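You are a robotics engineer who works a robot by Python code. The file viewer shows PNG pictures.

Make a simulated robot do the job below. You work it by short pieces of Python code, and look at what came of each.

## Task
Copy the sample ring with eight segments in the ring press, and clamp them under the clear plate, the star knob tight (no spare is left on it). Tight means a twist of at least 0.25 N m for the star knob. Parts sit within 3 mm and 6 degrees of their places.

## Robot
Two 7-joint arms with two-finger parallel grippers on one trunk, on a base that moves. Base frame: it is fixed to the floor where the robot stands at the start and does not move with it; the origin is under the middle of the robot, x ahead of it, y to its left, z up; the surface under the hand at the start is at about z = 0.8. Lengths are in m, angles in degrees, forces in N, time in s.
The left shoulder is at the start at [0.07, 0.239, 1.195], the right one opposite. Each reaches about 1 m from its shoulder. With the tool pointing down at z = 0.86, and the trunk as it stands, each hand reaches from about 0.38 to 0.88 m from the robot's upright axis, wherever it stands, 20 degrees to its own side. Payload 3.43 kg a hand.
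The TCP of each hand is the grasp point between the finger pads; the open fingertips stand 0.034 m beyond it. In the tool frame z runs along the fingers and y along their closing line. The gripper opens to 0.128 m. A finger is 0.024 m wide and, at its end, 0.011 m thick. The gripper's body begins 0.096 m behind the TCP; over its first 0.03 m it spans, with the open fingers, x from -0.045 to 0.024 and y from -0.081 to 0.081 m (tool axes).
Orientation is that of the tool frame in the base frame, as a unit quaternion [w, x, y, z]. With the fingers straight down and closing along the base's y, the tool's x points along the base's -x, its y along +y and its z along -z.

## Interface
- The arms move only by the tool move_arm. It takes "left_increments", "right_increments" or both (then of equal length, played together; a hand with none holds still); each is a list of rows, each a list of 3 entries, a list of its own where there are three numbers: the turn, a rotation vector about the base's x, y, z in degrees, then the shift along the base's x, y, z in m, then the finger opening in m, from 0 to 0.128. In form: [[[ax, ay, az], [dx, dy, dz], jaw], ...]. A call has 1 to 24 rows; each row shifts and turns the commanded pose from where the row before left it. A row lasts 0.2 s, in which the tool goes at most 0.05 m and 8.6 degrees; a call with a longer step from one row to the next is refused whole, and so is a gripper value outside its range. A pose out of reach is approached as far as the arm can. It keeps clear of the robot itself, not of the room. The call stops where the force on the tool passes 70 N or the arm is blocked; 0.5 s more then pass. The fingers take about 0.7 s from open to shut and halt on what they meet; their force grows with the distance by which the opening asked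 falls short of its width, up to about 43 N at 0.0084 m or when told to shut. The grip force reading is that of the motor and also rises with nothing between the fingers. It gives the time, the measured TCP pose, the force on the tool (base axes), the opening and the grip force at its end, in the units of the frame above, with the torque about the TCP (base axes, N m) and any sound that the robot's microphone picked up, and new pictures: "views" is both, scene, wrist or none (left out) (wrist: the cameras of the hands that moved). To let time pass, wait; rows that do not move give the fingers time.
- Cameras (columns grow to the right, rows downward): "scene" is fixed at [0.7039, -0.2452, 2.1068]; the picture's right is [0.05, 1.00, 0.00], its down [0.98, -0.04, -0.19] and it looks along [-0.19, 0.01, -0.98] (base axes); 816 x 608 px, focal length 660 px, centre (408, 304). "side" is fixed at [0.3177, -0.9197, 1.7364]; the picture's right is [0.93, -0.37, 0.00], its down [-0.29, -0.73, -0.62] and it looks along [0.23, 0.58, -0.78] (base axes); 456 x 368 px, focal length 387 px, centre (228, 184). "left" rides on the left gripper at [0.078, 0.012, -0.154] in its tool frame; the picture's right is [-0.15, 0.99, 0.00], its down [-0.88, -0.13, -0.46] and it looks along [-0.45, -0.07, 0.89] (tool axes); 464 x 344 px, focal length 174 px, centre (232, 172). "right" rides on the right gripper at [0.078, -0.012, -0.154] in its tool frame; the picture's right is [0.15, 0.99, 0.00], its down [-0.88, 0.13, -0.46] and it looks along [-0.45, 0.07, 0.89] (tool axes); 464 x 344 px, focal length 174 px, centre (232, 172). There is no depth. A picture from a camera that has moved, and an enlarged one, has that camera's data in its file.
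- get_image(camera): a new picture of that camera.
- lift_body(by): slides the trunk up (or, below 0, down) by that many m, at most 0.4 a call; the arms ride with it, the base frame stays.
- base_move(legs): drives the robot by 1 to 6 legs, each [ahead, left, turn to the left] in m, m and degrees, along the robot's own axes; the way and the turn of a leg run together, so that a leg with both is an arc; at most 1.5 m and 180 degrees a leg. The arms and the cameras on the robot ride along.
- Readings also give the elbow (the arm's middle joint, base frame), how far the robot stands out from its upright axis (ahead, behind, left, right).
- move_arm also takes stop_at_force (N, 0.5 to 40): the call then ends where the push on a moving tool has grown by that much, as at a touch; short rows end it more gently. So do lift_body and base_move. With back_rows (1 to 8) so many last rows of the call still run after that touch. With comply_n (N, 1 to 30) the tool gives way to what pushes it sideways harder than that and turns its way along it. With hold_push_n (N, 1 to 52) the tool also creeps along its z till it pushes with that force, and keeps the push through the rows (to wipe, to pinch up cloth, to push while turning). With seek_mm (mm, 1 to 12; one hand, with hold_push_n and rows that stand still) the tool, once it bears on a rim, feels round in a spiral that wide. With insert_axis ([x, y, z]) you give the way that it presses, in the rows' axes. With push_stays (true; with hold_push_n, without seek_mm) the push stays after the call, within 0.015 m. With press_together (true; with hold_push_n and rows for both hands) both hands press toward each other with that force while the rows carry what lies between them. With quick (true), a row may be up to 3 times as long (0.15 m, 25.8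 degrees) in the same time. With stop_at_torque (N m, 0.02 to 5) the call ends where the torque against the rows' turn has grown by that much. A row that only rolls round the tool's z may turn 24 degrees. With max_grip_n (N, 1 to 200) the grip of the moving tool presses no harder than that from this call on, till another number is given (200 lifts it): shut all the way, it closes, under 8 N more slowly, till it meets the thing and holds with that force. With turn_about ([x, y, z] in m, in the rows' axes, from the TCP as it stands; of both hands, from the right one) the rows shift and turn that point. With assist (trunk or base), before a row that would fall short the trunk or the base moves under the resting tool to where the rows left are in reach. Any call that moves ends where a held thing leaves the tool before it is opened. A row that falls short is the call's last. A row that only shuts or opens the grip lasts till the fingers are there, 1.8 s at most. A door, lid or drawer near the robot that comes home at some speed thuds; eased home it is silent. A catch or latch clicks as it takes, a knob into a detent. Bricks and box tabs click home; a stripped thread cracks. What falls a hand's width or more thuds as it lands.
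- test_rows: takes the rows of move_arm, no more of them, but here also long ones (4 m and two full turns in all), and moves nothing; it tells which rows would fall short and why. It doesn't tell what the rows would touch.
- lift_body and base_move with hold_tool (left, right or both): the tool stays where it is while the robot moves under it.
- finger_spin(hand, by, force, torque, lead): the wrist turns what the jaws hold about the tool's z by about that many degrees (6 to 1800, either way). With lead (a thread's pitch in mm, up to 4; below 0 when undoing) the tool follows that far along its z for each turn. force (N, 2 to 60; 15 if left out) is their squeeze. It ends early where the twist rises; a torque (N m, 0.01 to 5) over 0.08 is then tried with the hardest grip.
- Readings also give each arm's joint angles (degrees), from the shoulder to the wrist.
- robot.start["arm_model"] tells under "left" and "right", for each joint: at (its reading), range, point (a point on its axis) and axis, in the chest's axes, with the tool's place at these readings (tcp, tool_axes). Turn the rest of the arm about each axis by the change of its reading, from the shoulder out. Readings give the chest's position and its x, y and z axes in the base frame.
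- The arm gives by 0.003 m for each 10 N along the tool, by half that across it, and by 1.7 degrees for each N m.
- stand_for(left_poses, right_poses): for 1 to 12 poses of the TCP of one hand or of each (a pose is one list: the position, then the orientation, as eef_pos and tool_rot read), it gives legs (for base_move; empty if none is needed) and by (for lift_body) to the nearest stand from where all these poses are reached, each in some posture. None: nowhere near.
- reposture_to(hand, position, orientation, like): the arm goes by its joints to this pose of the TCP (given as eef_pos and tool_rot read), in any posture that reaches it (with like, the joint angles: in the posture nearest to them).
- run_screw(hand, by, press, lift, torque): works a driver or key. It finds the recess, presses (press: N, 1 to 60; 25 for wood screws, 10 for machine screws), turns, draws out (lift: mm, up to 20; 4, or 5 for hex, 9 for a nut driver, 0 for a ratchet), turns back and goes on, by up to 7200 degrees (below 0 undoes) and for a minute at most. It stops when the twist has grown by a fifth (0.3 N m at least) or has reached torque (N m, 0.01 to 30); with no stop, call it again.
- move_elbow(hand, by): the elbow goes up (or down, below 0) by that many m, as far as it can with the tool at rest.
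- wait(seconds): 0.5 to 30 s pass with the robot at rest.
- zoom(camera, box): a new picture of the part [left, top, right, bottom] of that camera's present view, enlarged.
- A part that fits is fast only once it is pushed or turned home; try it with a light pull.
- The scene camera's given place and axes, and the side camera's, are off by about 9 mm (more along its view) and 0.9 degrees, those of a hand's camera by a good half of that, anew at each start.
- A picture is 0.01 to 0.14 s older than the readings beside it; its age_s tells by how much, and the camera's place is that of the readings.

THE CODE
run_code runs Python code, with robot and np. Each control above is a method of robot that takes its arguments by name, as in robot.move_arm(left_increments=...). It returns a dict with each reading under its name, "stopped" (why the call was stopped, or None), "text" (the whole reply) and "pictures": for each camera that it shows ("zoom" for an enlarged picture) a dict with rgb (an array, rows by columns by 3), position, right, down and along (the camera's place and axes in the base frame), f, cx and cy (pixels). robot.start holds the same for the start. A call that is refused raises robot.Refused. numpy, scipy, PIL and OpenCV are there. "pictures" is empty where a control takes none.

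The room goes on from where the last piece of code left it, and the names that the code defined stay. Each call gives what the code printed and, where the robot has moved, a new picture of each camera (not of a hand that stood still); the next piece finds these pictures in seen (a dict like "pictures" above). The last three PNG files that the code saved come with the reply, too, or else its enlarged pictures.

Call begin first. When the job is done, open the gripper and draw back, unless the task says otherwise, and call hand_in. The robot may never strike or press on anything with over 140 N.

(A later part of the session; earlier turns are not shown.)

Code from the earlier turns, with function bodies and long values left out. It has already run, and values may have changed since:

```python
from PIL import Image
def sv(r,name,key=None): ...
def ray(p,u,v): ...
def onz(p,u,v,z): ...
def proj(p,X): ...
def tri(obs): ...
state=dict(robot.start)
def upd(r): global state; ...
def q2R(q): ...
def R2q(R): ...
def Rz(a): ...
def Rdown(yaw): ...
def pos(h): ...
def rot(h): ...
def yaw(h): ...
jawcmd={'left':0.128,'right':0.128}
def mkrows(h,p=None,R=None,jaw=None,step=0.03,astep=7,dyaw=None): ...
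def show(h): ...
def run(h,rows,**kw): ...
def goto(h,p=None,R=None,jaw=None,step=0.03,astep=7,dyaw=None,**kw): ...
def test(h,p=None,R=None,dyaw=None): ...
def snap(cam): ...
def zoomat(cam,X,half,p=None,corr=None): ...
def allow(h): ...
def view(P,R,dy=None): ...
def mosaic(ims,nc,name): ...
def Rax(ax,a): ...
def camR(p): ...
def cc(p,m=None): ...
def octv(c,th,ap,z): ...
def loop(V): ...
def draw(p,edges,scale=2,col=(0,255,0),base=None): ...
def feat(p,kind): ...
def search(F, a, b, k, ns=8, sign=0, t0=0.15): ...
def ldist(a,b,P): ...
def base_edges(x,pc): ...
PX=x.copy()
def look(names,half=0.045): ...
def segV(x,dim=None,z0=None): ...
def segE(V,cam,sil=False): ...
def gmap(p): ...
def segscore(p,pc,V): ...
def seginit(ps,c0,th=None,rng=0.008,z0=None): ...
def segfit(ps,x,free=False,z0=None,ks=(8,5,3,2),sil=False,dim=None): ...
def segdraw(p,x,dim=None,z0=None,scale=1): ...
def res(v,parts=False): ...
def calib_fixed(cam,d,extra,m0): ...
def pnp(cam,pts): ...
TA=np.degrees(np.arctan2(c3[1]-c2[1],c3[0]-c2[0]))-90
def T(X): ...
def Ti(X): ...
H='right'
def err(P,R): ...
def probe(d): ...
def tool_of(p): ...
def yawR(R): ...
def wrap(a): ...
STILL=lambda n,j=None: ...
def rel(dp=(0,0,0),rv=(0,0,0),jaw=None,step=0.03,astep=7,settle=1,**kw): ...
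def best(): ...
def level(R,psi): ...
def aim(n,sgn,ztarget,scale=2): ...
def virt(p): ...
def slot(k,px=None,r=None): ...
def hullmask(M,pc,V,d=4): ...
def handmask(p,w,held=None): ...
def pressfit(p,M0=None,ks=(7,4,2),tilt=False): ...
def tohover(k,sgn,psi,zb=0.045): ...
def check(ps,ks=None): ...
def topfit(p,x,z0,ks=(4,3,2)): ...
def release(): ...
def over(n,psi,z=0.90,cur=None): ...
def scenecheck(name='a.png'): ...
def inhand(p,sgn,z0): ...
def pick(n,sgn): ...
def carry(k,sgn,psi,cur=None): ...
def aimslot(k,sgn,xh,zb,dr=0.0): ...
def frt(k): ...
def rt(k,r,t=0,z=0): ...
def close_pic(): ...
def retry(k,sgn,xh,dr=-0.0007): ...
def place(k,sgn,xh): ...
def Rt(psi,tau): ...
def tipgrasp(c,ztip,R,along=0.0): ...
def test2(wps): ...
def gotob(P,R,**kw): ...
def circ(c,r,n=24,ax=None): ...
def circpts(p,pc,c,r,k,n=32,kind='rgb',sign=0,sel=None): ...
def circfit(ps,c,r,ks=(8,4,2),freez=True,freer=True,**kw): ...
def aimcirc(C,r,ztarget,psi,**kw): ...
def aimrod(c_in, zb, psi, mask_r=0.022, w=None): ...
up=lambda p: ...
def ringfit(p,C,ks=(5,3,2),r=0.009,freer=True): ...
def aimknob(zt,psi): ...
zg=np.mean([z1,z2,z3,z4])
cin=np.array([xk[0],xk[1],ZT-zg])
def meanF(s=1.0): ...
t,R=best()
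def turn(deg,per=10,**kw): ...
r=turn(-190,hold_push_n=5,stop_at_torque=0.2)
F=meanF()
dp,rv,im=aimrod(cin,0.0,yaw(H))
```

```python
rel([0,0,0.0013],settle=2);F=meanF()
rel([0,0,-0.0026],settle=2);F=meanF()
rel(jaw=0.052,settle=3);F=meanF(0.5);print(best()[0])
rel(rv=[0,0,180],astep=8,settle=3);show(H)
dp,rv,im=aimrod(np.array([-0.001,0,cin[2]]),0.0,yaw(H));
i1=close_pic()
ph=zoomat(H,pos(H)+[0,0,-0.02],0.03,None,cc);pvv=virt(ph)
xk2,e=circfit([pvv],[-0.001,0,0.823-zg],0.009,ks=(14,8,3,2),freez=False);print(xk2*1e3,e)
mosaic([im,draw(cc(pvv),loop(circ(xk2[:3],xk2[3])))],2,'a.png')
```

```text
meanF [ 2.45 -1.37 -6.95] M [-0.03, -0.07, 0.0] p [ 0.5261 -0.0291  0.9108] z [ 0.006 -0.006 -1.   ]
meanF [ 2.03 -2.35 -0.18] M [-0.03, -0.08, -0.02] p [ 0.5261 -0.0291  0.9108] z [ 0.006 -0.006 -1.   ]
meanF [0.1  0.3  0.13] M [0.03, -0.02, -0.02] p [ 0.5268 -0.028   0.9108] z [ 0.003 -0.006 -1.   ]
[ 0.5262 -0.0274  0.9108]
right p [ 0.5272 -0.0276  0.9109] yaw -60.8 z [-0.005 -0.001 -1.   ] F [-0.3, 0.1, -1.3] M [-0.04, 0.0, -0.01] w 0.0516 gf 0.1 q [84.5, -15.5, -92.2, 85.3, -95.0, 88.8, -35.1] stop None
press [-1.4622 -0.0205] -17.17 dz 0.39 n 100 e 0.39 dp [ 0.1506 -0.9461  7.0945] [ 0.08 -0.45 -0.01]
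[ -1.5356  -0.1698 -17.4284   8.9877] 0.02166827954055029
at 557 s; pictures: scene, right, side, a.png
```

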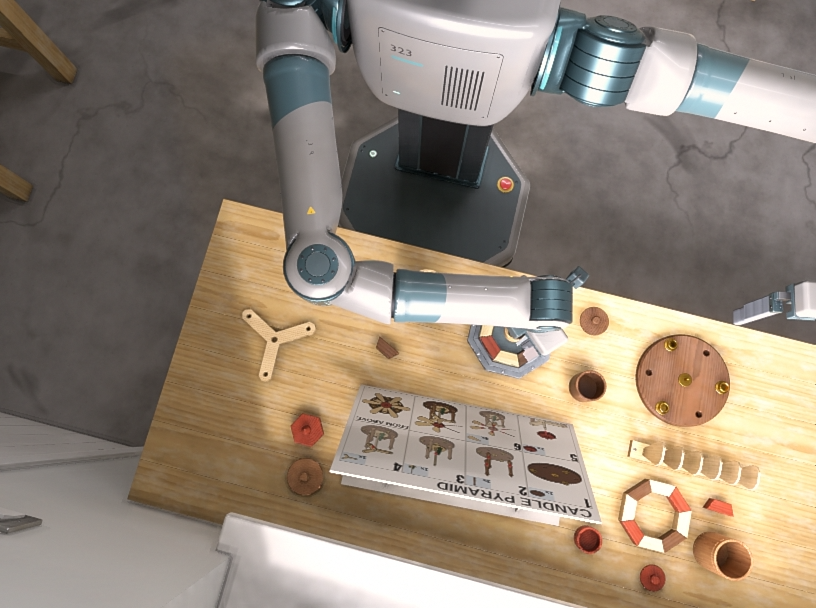

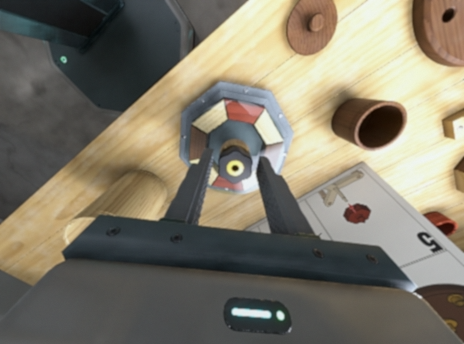

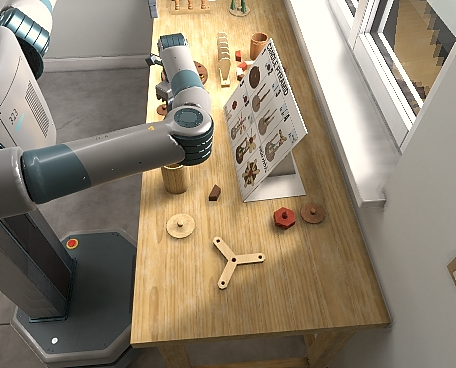

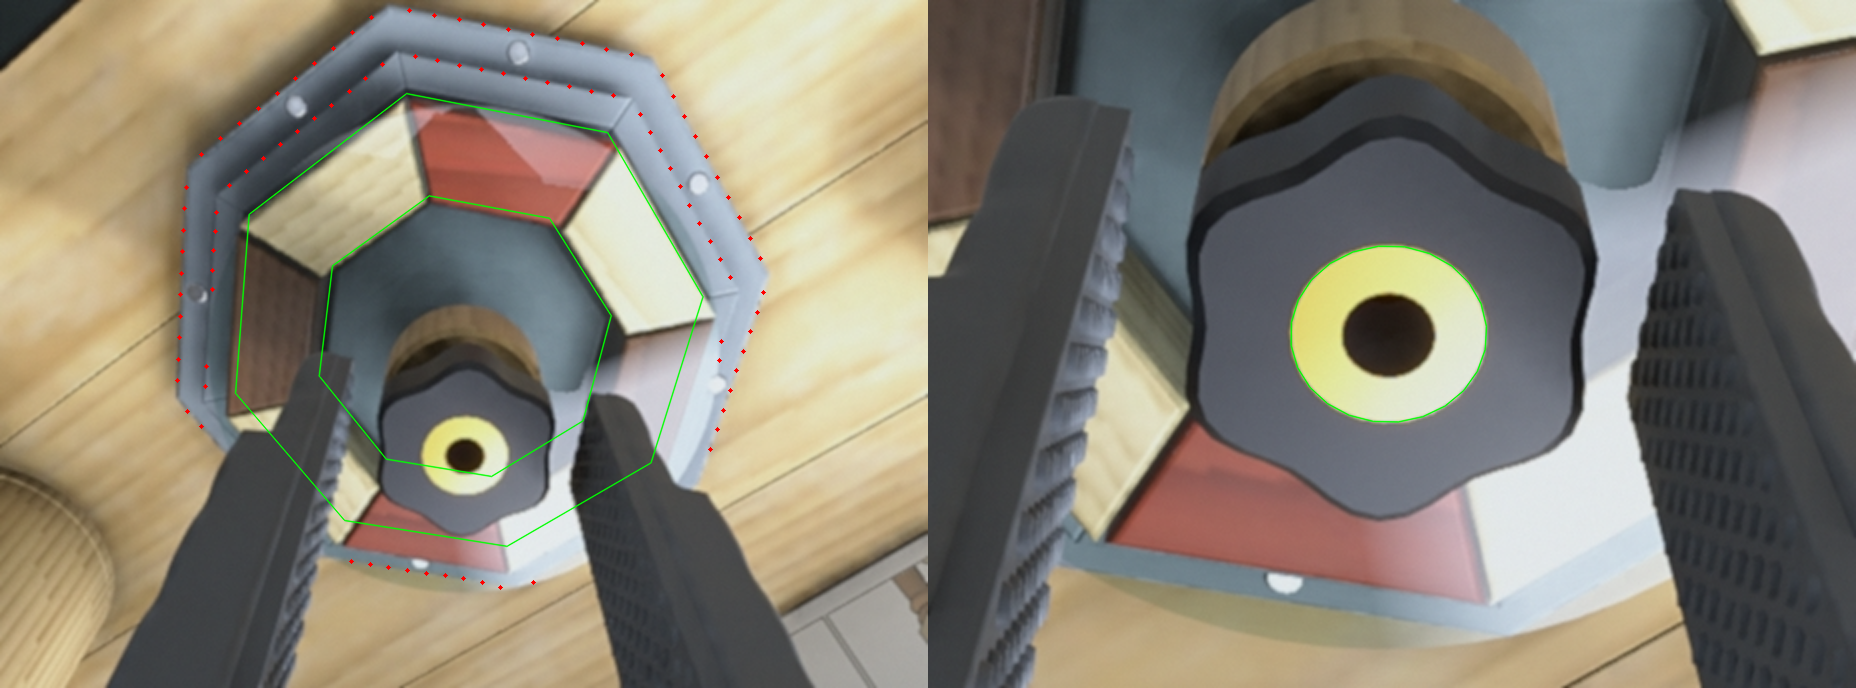

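```python
def knobstate():
    dp,rv,im=aimrod(np.array([-0.001,0,cin[2]]),0.0,yaw(H))
    ph=zoomat(H,pos(H)+[0,0,-0.02],0.03,None,cc);pvv=virt(ph)
    x,e=circfit([pvv],[-0.001,0,0.823-zg],0.009,ks=(14,8,3,2),freez=False);print('knob in hand',x*1e3,round(e,3))
    mosaic([im,draw(cc(pvv),loop(circ(x[:3],x[3])))],2,'a.png');return x
def spin(by,**kw):
    r=upd(robot.finger_spin(hand=H,by=by,**kw));jawcmd[H]=float(r[H+'_grip_width'])
    print([l for l in r['text'].split('\n') if not l.startswith(('left','right_','chest','stands','robot','trunk'))]);show(H);return r
r=spin(720,force=15,lead=1.25);x=knobstate()
```

```text
['time: 599.5', 'fingers rolled: 720.0', 'strokes: 5']
right p [ 0.5246 -0.0278  0.9079] yaw 119.1 z [ 0.006  0.006 -1.   ] F [-0.1, -0.1, 0.7] M [0.01, 0.02, -0.01] w 0.0601 gf 0.2 q [85.2, -15.3, -94.0, 86.0, -94.8, 86.4, 145.6] stop None
press [-0.1859 -0.3556] -17.20 dz 0.23 n 103 e 0.26 dp [ 0.7233 -0.6278  9.7346] [-0.22  0.26  0.02]
knob in hand [ -2.8593  -0.0993 -17.4284   8.9656] 0.016
at 600 s; pictures: scene, right, side, a.png
```

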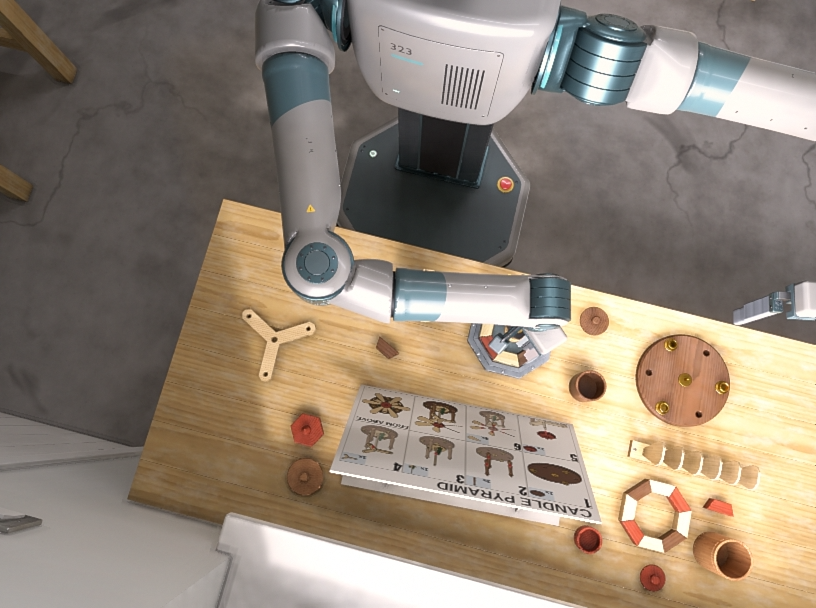

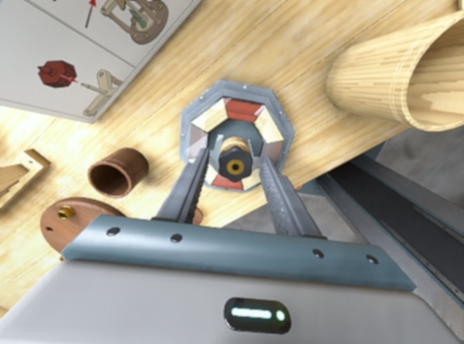

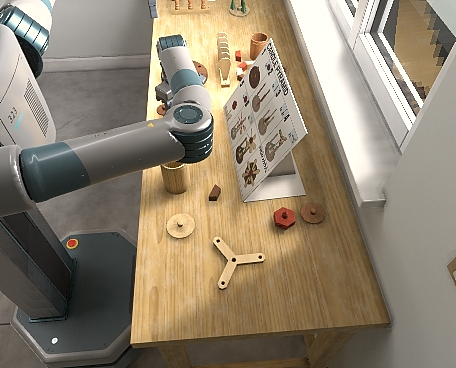

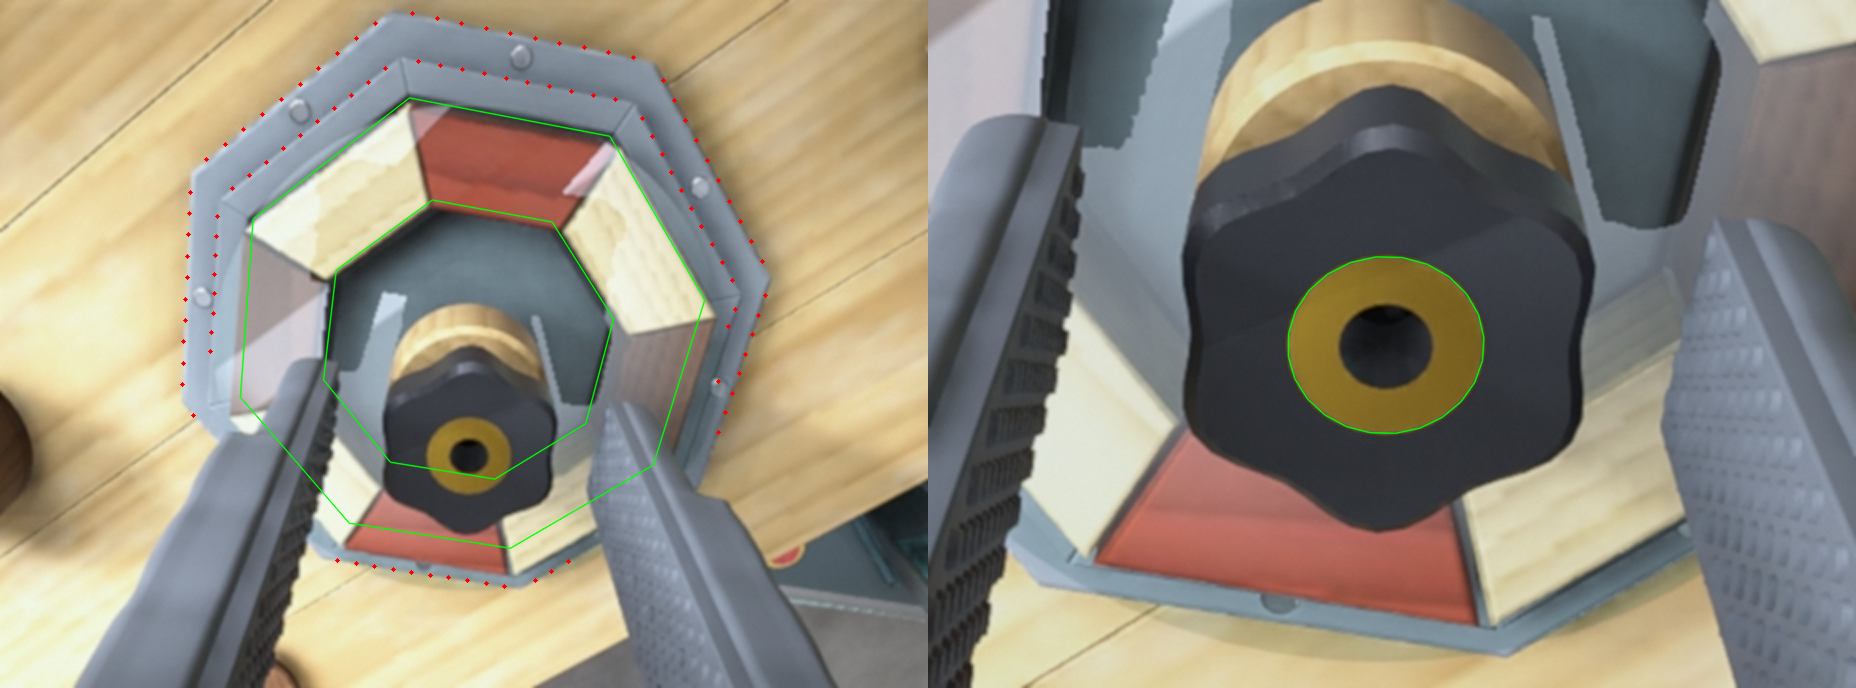

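```python
rel([0.0006,-0.0006,-0.0003],settle=2)
r=spin(1080,force=15,lead=1.25);x=knobstate()
```

```text
['time: 662.5', 'fingers rolled: 511.0', 'strokes: 7', 'stopped: it turns too hard, or the strokes slip, at about 0.41 N m']
right p [ 0.5263 -0.0284  0.9051] yaw -95.0 z [-0.002 -0.004 -1.   ] F [0.0, -0.9, 0.9] M [0.0, 0.0, 0.01] w 0.0596 gf 0.1 q [88.4, -15.8, -97.6, 85.3, -91.1, 82.8, -0.5] stop it turns too hard, or the strokes slip, at about 0.41 N m
press [0.4461 1.4151] -17.17 dz -0.61 n 104 e 0.50 dp [-0.0632  0.5188 12.4855] [ 0.1  -0.04  0.03]
knob in hand [ -1.9625  -0.2453 -17.4284   8.9913] 0.017
at 663 s; pictures: scene, right, side, a.png
```

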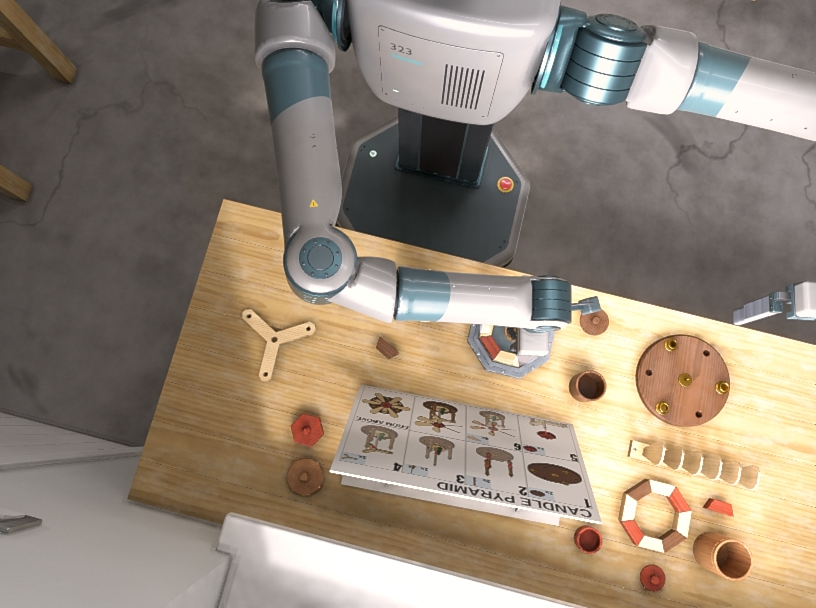

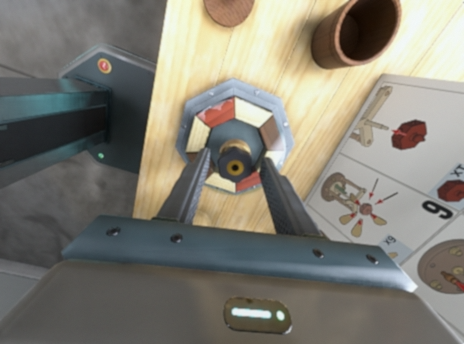

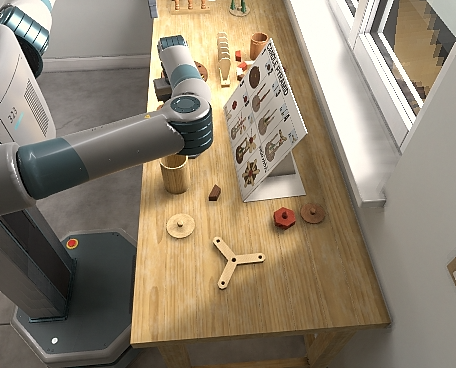

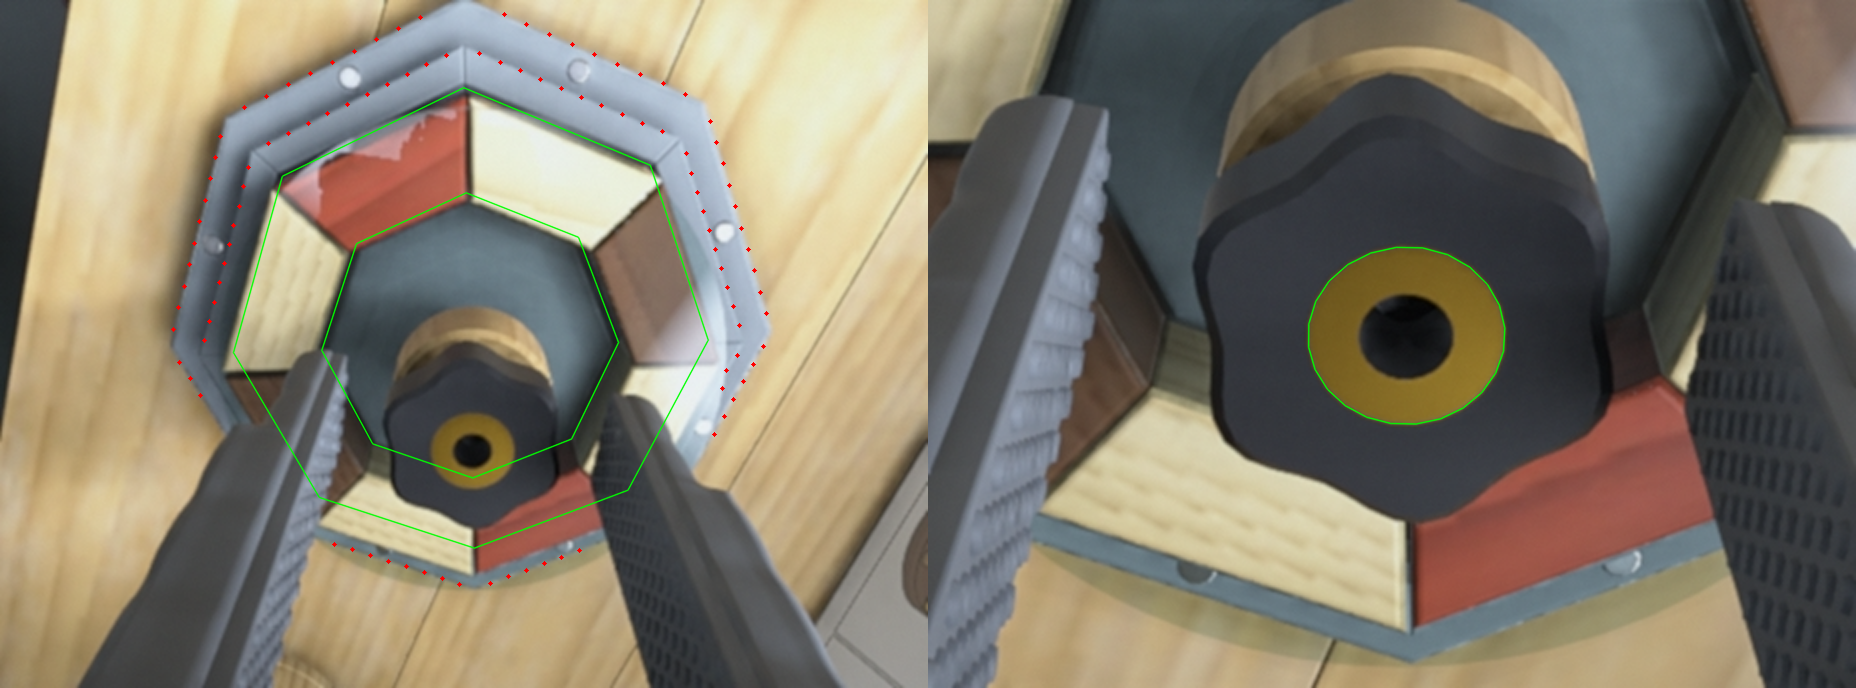

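```python
t,R=best();f=-R[:,0]
rel(np.r_[-0.0005*f[:2],0],settle=1)
rel(jaw=0.0,settle=4,max_grip_n=42);show(H)
def mz(n=6):
    v=[]
    for i in range(n):
        r=run(H,STILL(1));v.append(r[H+'_moment'][2])
    return np.mean(v)
def lobeangle():
    p=zoomat(H,pos(H)+[0,0,-0.02],0.035,None,cc);pc=cc(p)
    x,e=circfit([p],tool_of(p)[0]+[0,0,-0.018],0.009,ks=(14,8,3,2),freez=False)
    return p,x
m0=mz();print('start',m0,yawR(best()[1]))
p0,x0=lobeangle()
for i in range(14):
    run(H,[[[0,0,-0.5],[0,0,0],0.0]]+STILL(2))
    m=mz(4);print(i,'Mz %.3f'%m,'yaw %.2f'%yawR(best()[1]),'F',state[H+'_ft_force'])
    if m>0.36: break
print('held',mz(8))
p1,x1=lobeangle();mosaic([up(p0),up(p1)],2,'a.png')
```

```text
right p [ 0.5264 -0.0285  0.9052] yaw -95.1 z [-0.002 -0.004 -1.   ] F [-0.6, 0.7, -0.3] M [0.0, -0.05, 0.01] w 0.0376 gf 43.3 q [88.4, -15.9, -97.7, 85.3, -91.1, 82.7, -0.4] stop None
start -0.006666666666666668 -95.08734586353935
0 Mz 0.145 yaw -95.33 F [-0.4, 1.3, -0.2]
1 Mz 0.223 yaw -96.09 F [-0.6, 0.3, 0.1]
2 Mz 0.140 yaw -96.38 F [2.4, 1.9, 0.3]
3 Mz 0.210 yaw -96.70 F [2.3, 1.2, -0.4]
4 Mz 0.242 yaw -97.49 F [1.0, 1.6, -0.3]
5 Mz 0.128 yaw -97.83 F [4.2, 1.4, 0.8]
6 Mz 0.228 yaw -98.47 F [1.2, 1.5, 0.6]
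7 Mz 0.158 yaw -98.83 F [1.1, 1.7, -0.5]
8 Mz 0.242 yaw -99.52 F [0.7, 1.3, 1.1]
9 Mz 0.147 yaw -99.81 F [0.4, 0.5, 0.6]
10 Mz 0.223 yaw -100.40 F [0.9, 1.0, -0.3]
11 Mz 0.160 yaw -100.82 F [1.8, 1.4, 0.6]
12 Mz 0.262 yaw -101.48 F [1.1, 1.2, -0.4]
13 Mz 0.155 yaw -101.81 F [0.8, 0.8, 0.0]
held 0.1125
at 695 s; pictures: scene, right, side, a.png
```

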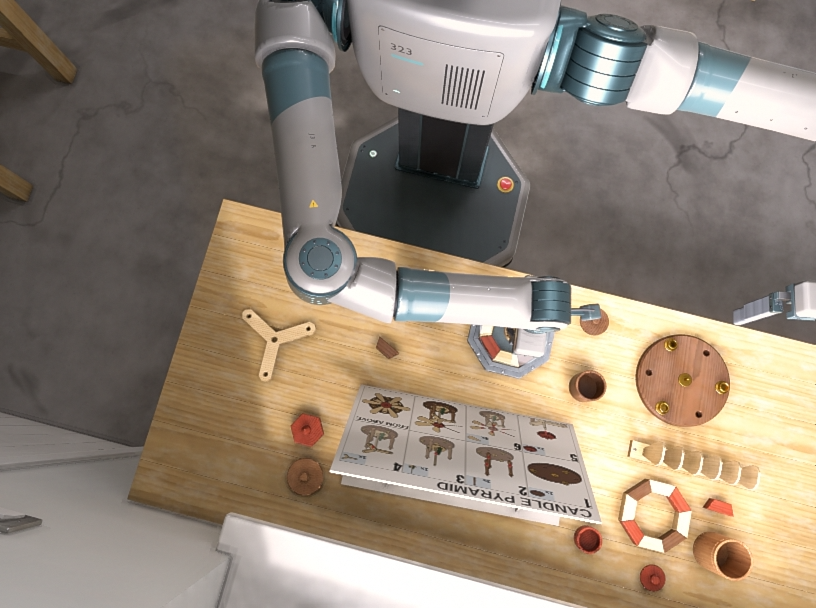

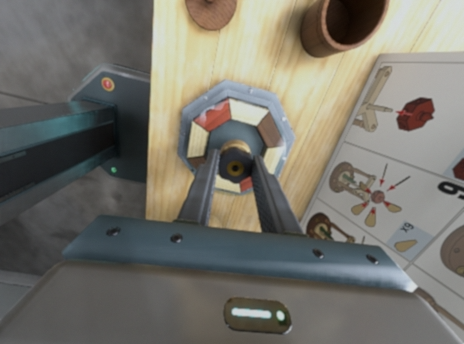

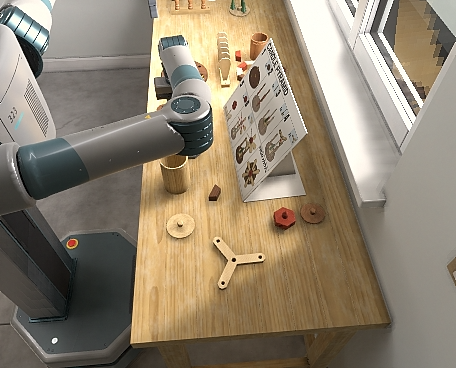

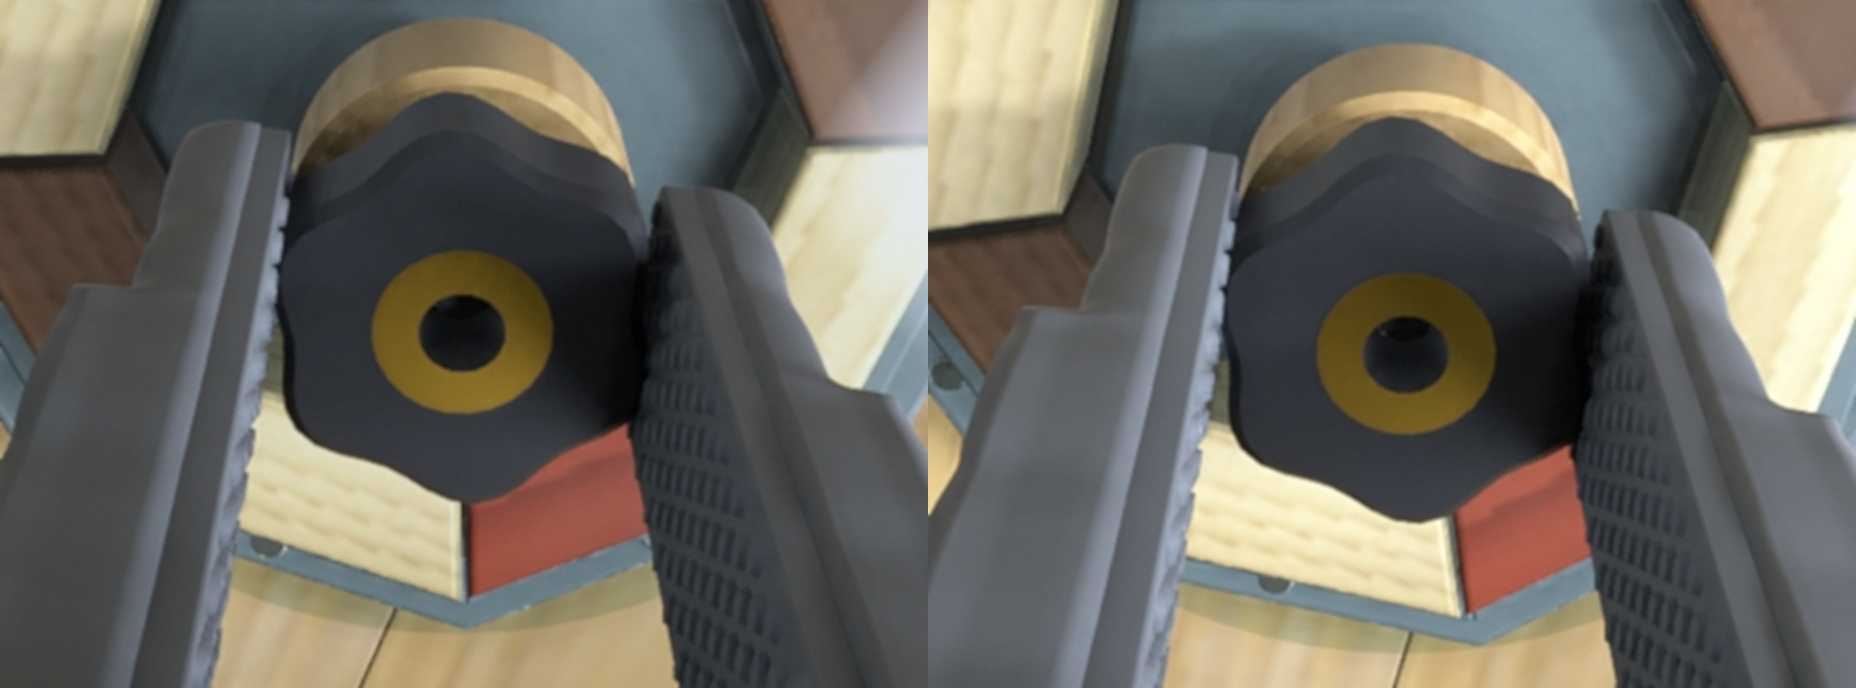

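```python
rel(jaw=0.05,settle=3);rel(jaw=0.0,settle=4,max_grip_n=42)
m0=mz();y0=yawR(best()[1]);print('start',m0,y0)
r=run(H,[[[0,0,-1.5],[0,0,0],0.0]]*24,stop_at_torque=0.38);show(H)
print([l for l in r['text'].split('\n') if not l.startswith(('left','right_','chest','stands','robot','trunk'))])
print('turned',yawR(best()[1])-y0,'held',mz(4))
p2,x2=lobeangle();mosaic([up(p1),up(p2)],2,'a.png')
```

```text
start -0.02 -102.3525869132031
  STOPPED stopped in row 3 (right hand): the torque grew by the amount asked; the commanded pose is now the measured one
right p [ 0.5259 -0.0279  0.9053] yaw -103.8 z [-0.001  0.002 -1.   ] F [-2.0, 1.9, 0.1] M [-0.01, -0.02, -0.34] w 0.0377 gf 43.0 q [88.3, -15.8, -97.6, 85.4, -91.2, 82.7, 8.2] stop stopped in row 3 (right hand): the torque grew by the amount asked; the commanded pose is now the measured one
['time: 700.7', "right joints allow a turn about the tool's z of: [170.0, -170.0]", 'stopped in row 3 (right hand): the torque grew by the amount asked; the commanded pose is now the measured one']
turned -1.3924608820994564 held -0.1925
at 702 s; pictures: scene, side, a.png
```

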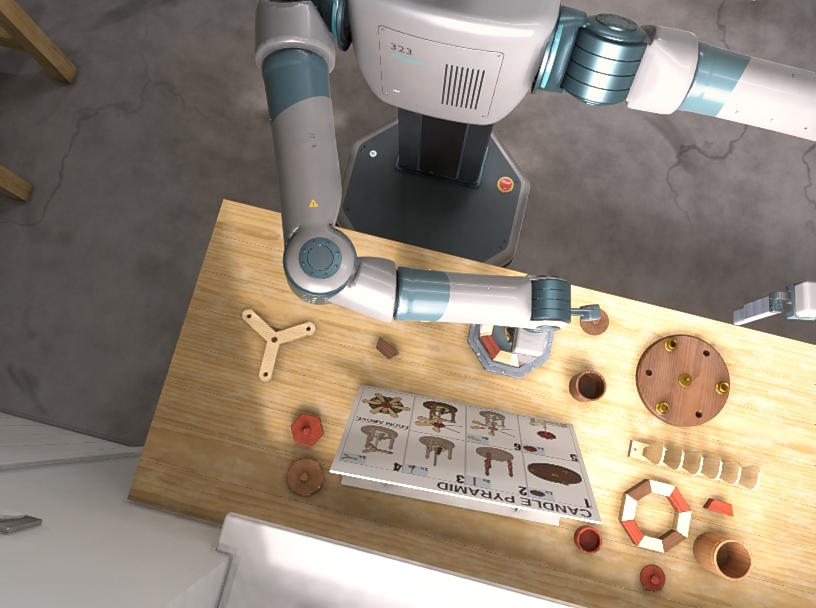

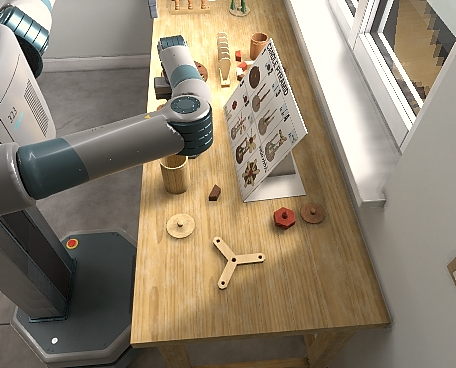

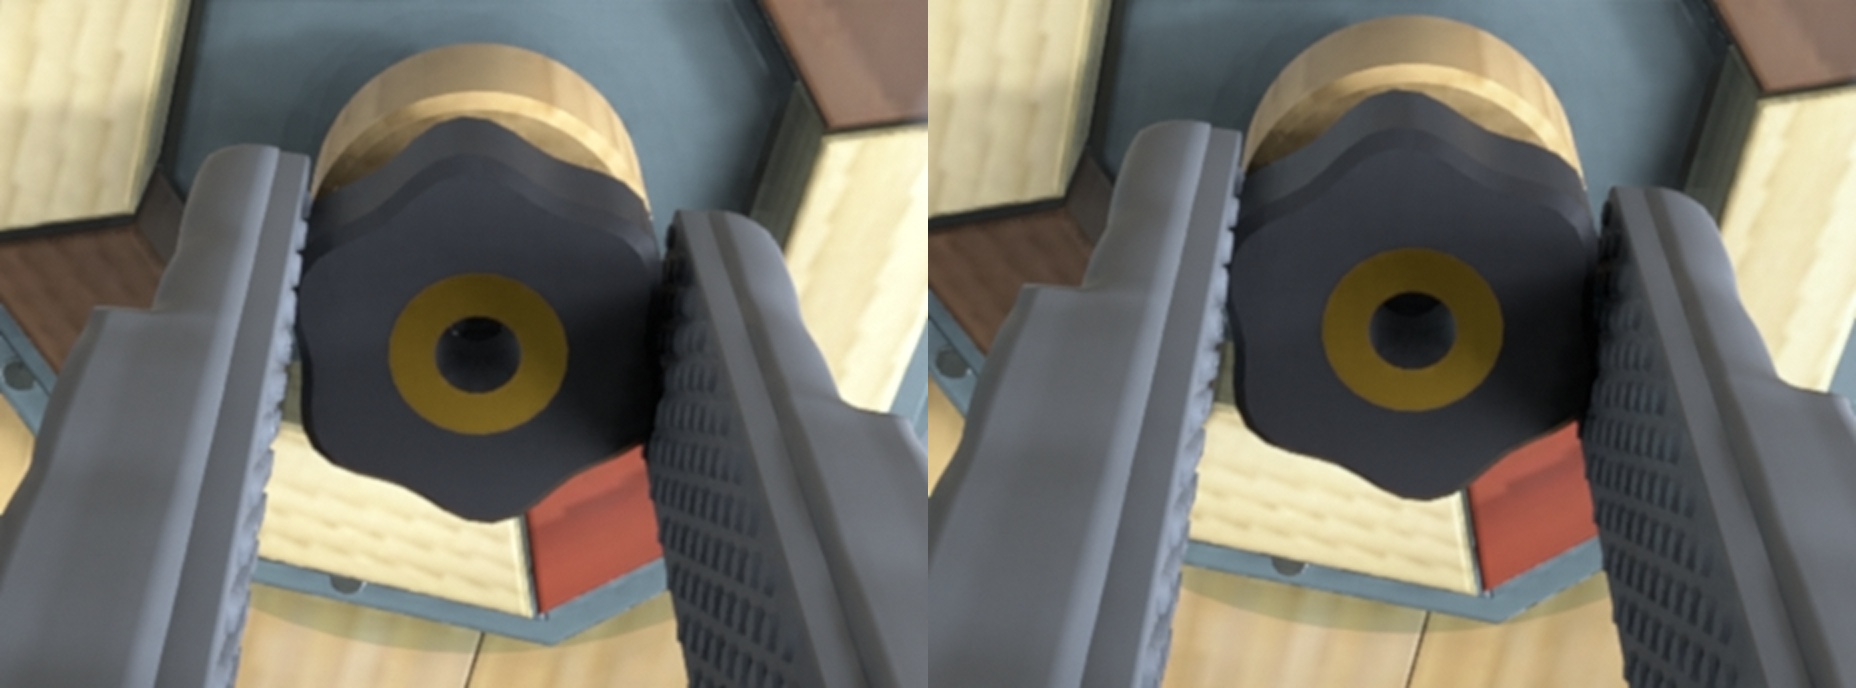

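```python
rel(jaw=0.05,settle=3);rel(jaw=0.0,settle=4,max_grip_n=42)
y0=yawR(best()[1]);print('start',mz(3),y0)
for i in range(10):
    r=run(H,[[[0,0,-1.0],[0,0,0],0.0]]);v=[(round(r['time'],1),r[H+'_moment'][2])]
    for j in range(2):
        r=run(H,STILL(1));v.append((round(r['time'],1),r[H+'_moment'][2]))
    print(i,v,'turned %.2f'%(yawR(best()[1])-y0),'Fz',r[H+'_ft_force'][2])
    if max(a[1] for a in v)>0.48: break
for j in range(4):
    r=upd(robot.wait(seconds=0.5));print(r['time'],r[H+'_moment'][2])
p3,x3=lobeangle();mosaic([up(p2),up(p3)],2,'a.png')
```

```text
start 0.006666666666666667 -102.711446621966
0 [(705.9, 0.42), (706.1, 0.33), (706.4, 0.3)] turned -0.56 Fz 0.9
1 [(706.9, 0.43), (707.2, 0.4), (707.5, 0.31)] turned -1.60 Fz -0.6
2 [(708.1, 0.38), (708.3, 0.37), (708.6, 0.28)] turned -2.70 Fz 0.1
3 [(709.2, 0.45), (709.4, 0.34), (709.7, 0.35)] turned -3.75 Fz 0.3
4 [(710.3, 0.41), (710.5, 0.36), (710.8, 0.31)] turned -4.73 Fz 0.8
5 [(711.3, 0.46), (711.6, 0.35), (711.9, 0.29)] turned -5.81 Fz 0.5
6 [(712.5, 0.46), (712.7, 0.37), (713.0, 0.35)] turned -6.82 Fz 0.8
7 [(713.6, 0.45), (713.9, 0.4), (714.2, 0.31)] turned -7.88 Fz 1.0
8 [(715.0, 0.47), (715.3, 0.34), (715.6, 0.27)] turned -8.64 Fz -0.2
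9 [(716.1, 0.47), (716.4, 0.4), (716.7, 0.29)] turned -9.66 Fz 0.9
717.2 0.19
717.7 0.14
718.2 0.09
718.8 0.14
at 719 s; pictures: scene, right, side, a.png
```

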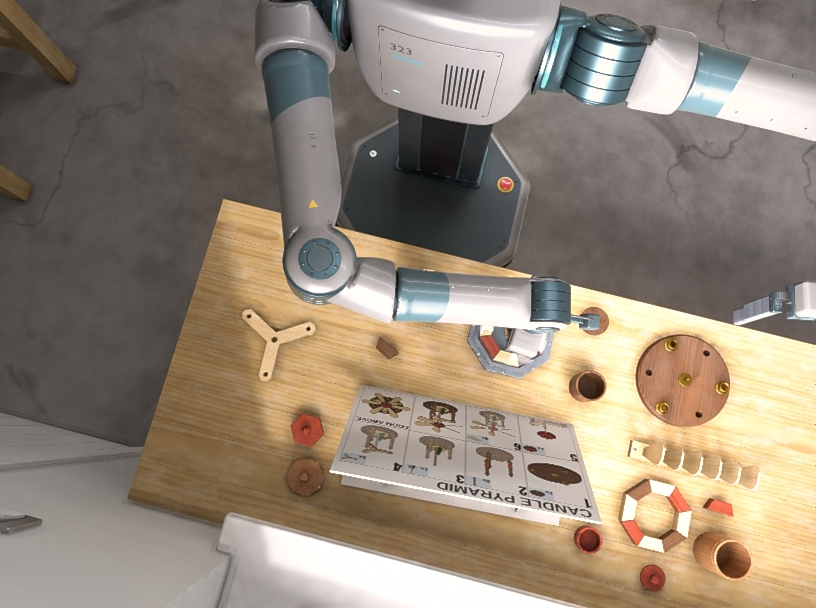

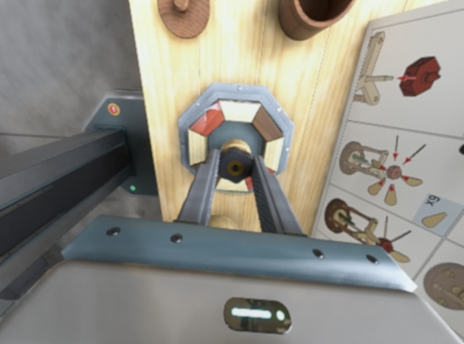

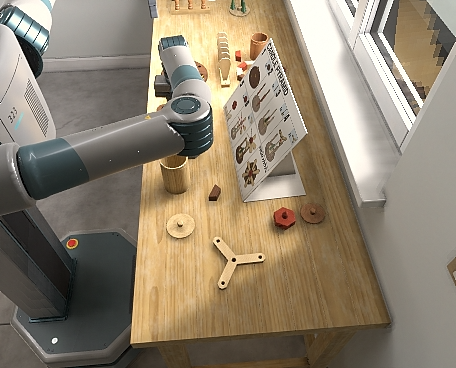

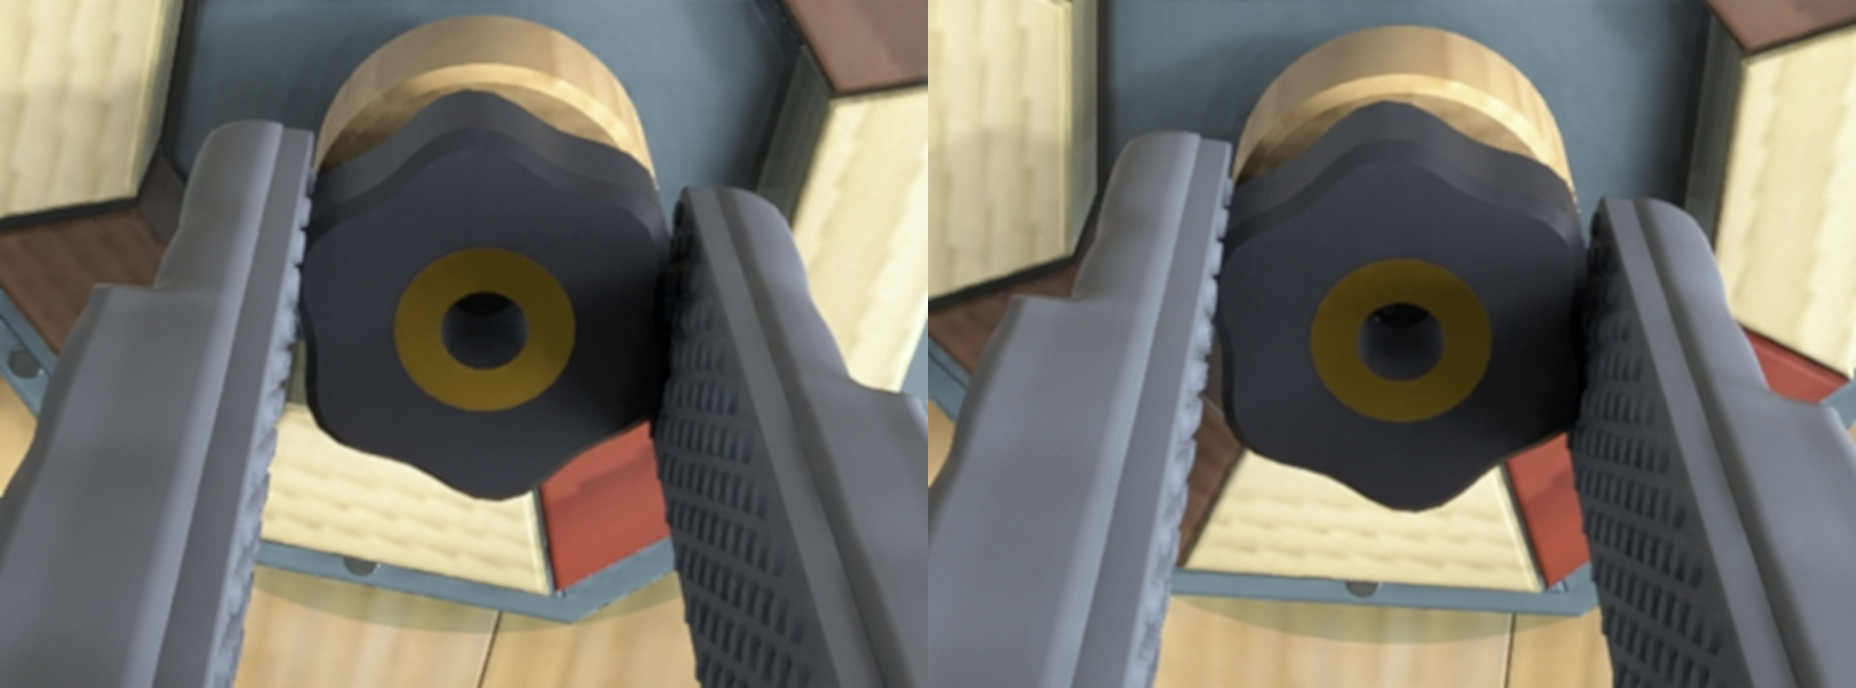

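```python
rel(jaw=0.07,settle=3);rel([0,0,0.06],step=0.015,settle=0);rel([0,0,0.04],jaw=0.128,settle=3)
pb=zoomat(H,np.r_[PX[:2],0.83],0.10,None,cc)
t,R=best();rel([0,0,1.05-t[2]],settle=0)
gotob(np.r_[Ti([0.53,-0.02,0])[:2],1.04],Rdown(-17),step=0.03,settle=0)
Rv=Rax([np.cos(np.radians(TA)),np.sin(np.radians(TA)),0],0)@Rdown(-17)
gotob(np.r_[Ti([0.55,-0.30,0])[:2],1.06],Rdown(-30),step=0.03,settle=2);show(H)
z=dict(list(robot.zoom(camera='scene',box=[444,283,580,385])['pictures'].values())[0]);z['cam']='scene'
zs=dict(list(robot.zoom(camera='side',box=[146,102,222,163])['pictures'].values())[0]);zs['cam']='side'
pl=snap('left');pl['cam']='left';zl=zoomat('left',np.r_[PX[:2],0.85],0.07,pl)
mosaic([up(pb),up(zl),up(zs),z],2,'a.png')
```

```text
right p [ 0.4384 -0.449   1.0583] yaw -29.9 z [ 0.003 -0.005 -1.   ] F [-0.5, 1.4, 0.3] M [-0.02, 0.01, -0.03] w 0.1276 gf 0.1 q [94.9, 43.1, -78.9, 124.8, -79.1, 99.8, -84.2] stop None
at 729 s; pictures: scene, right, side, a.png
```

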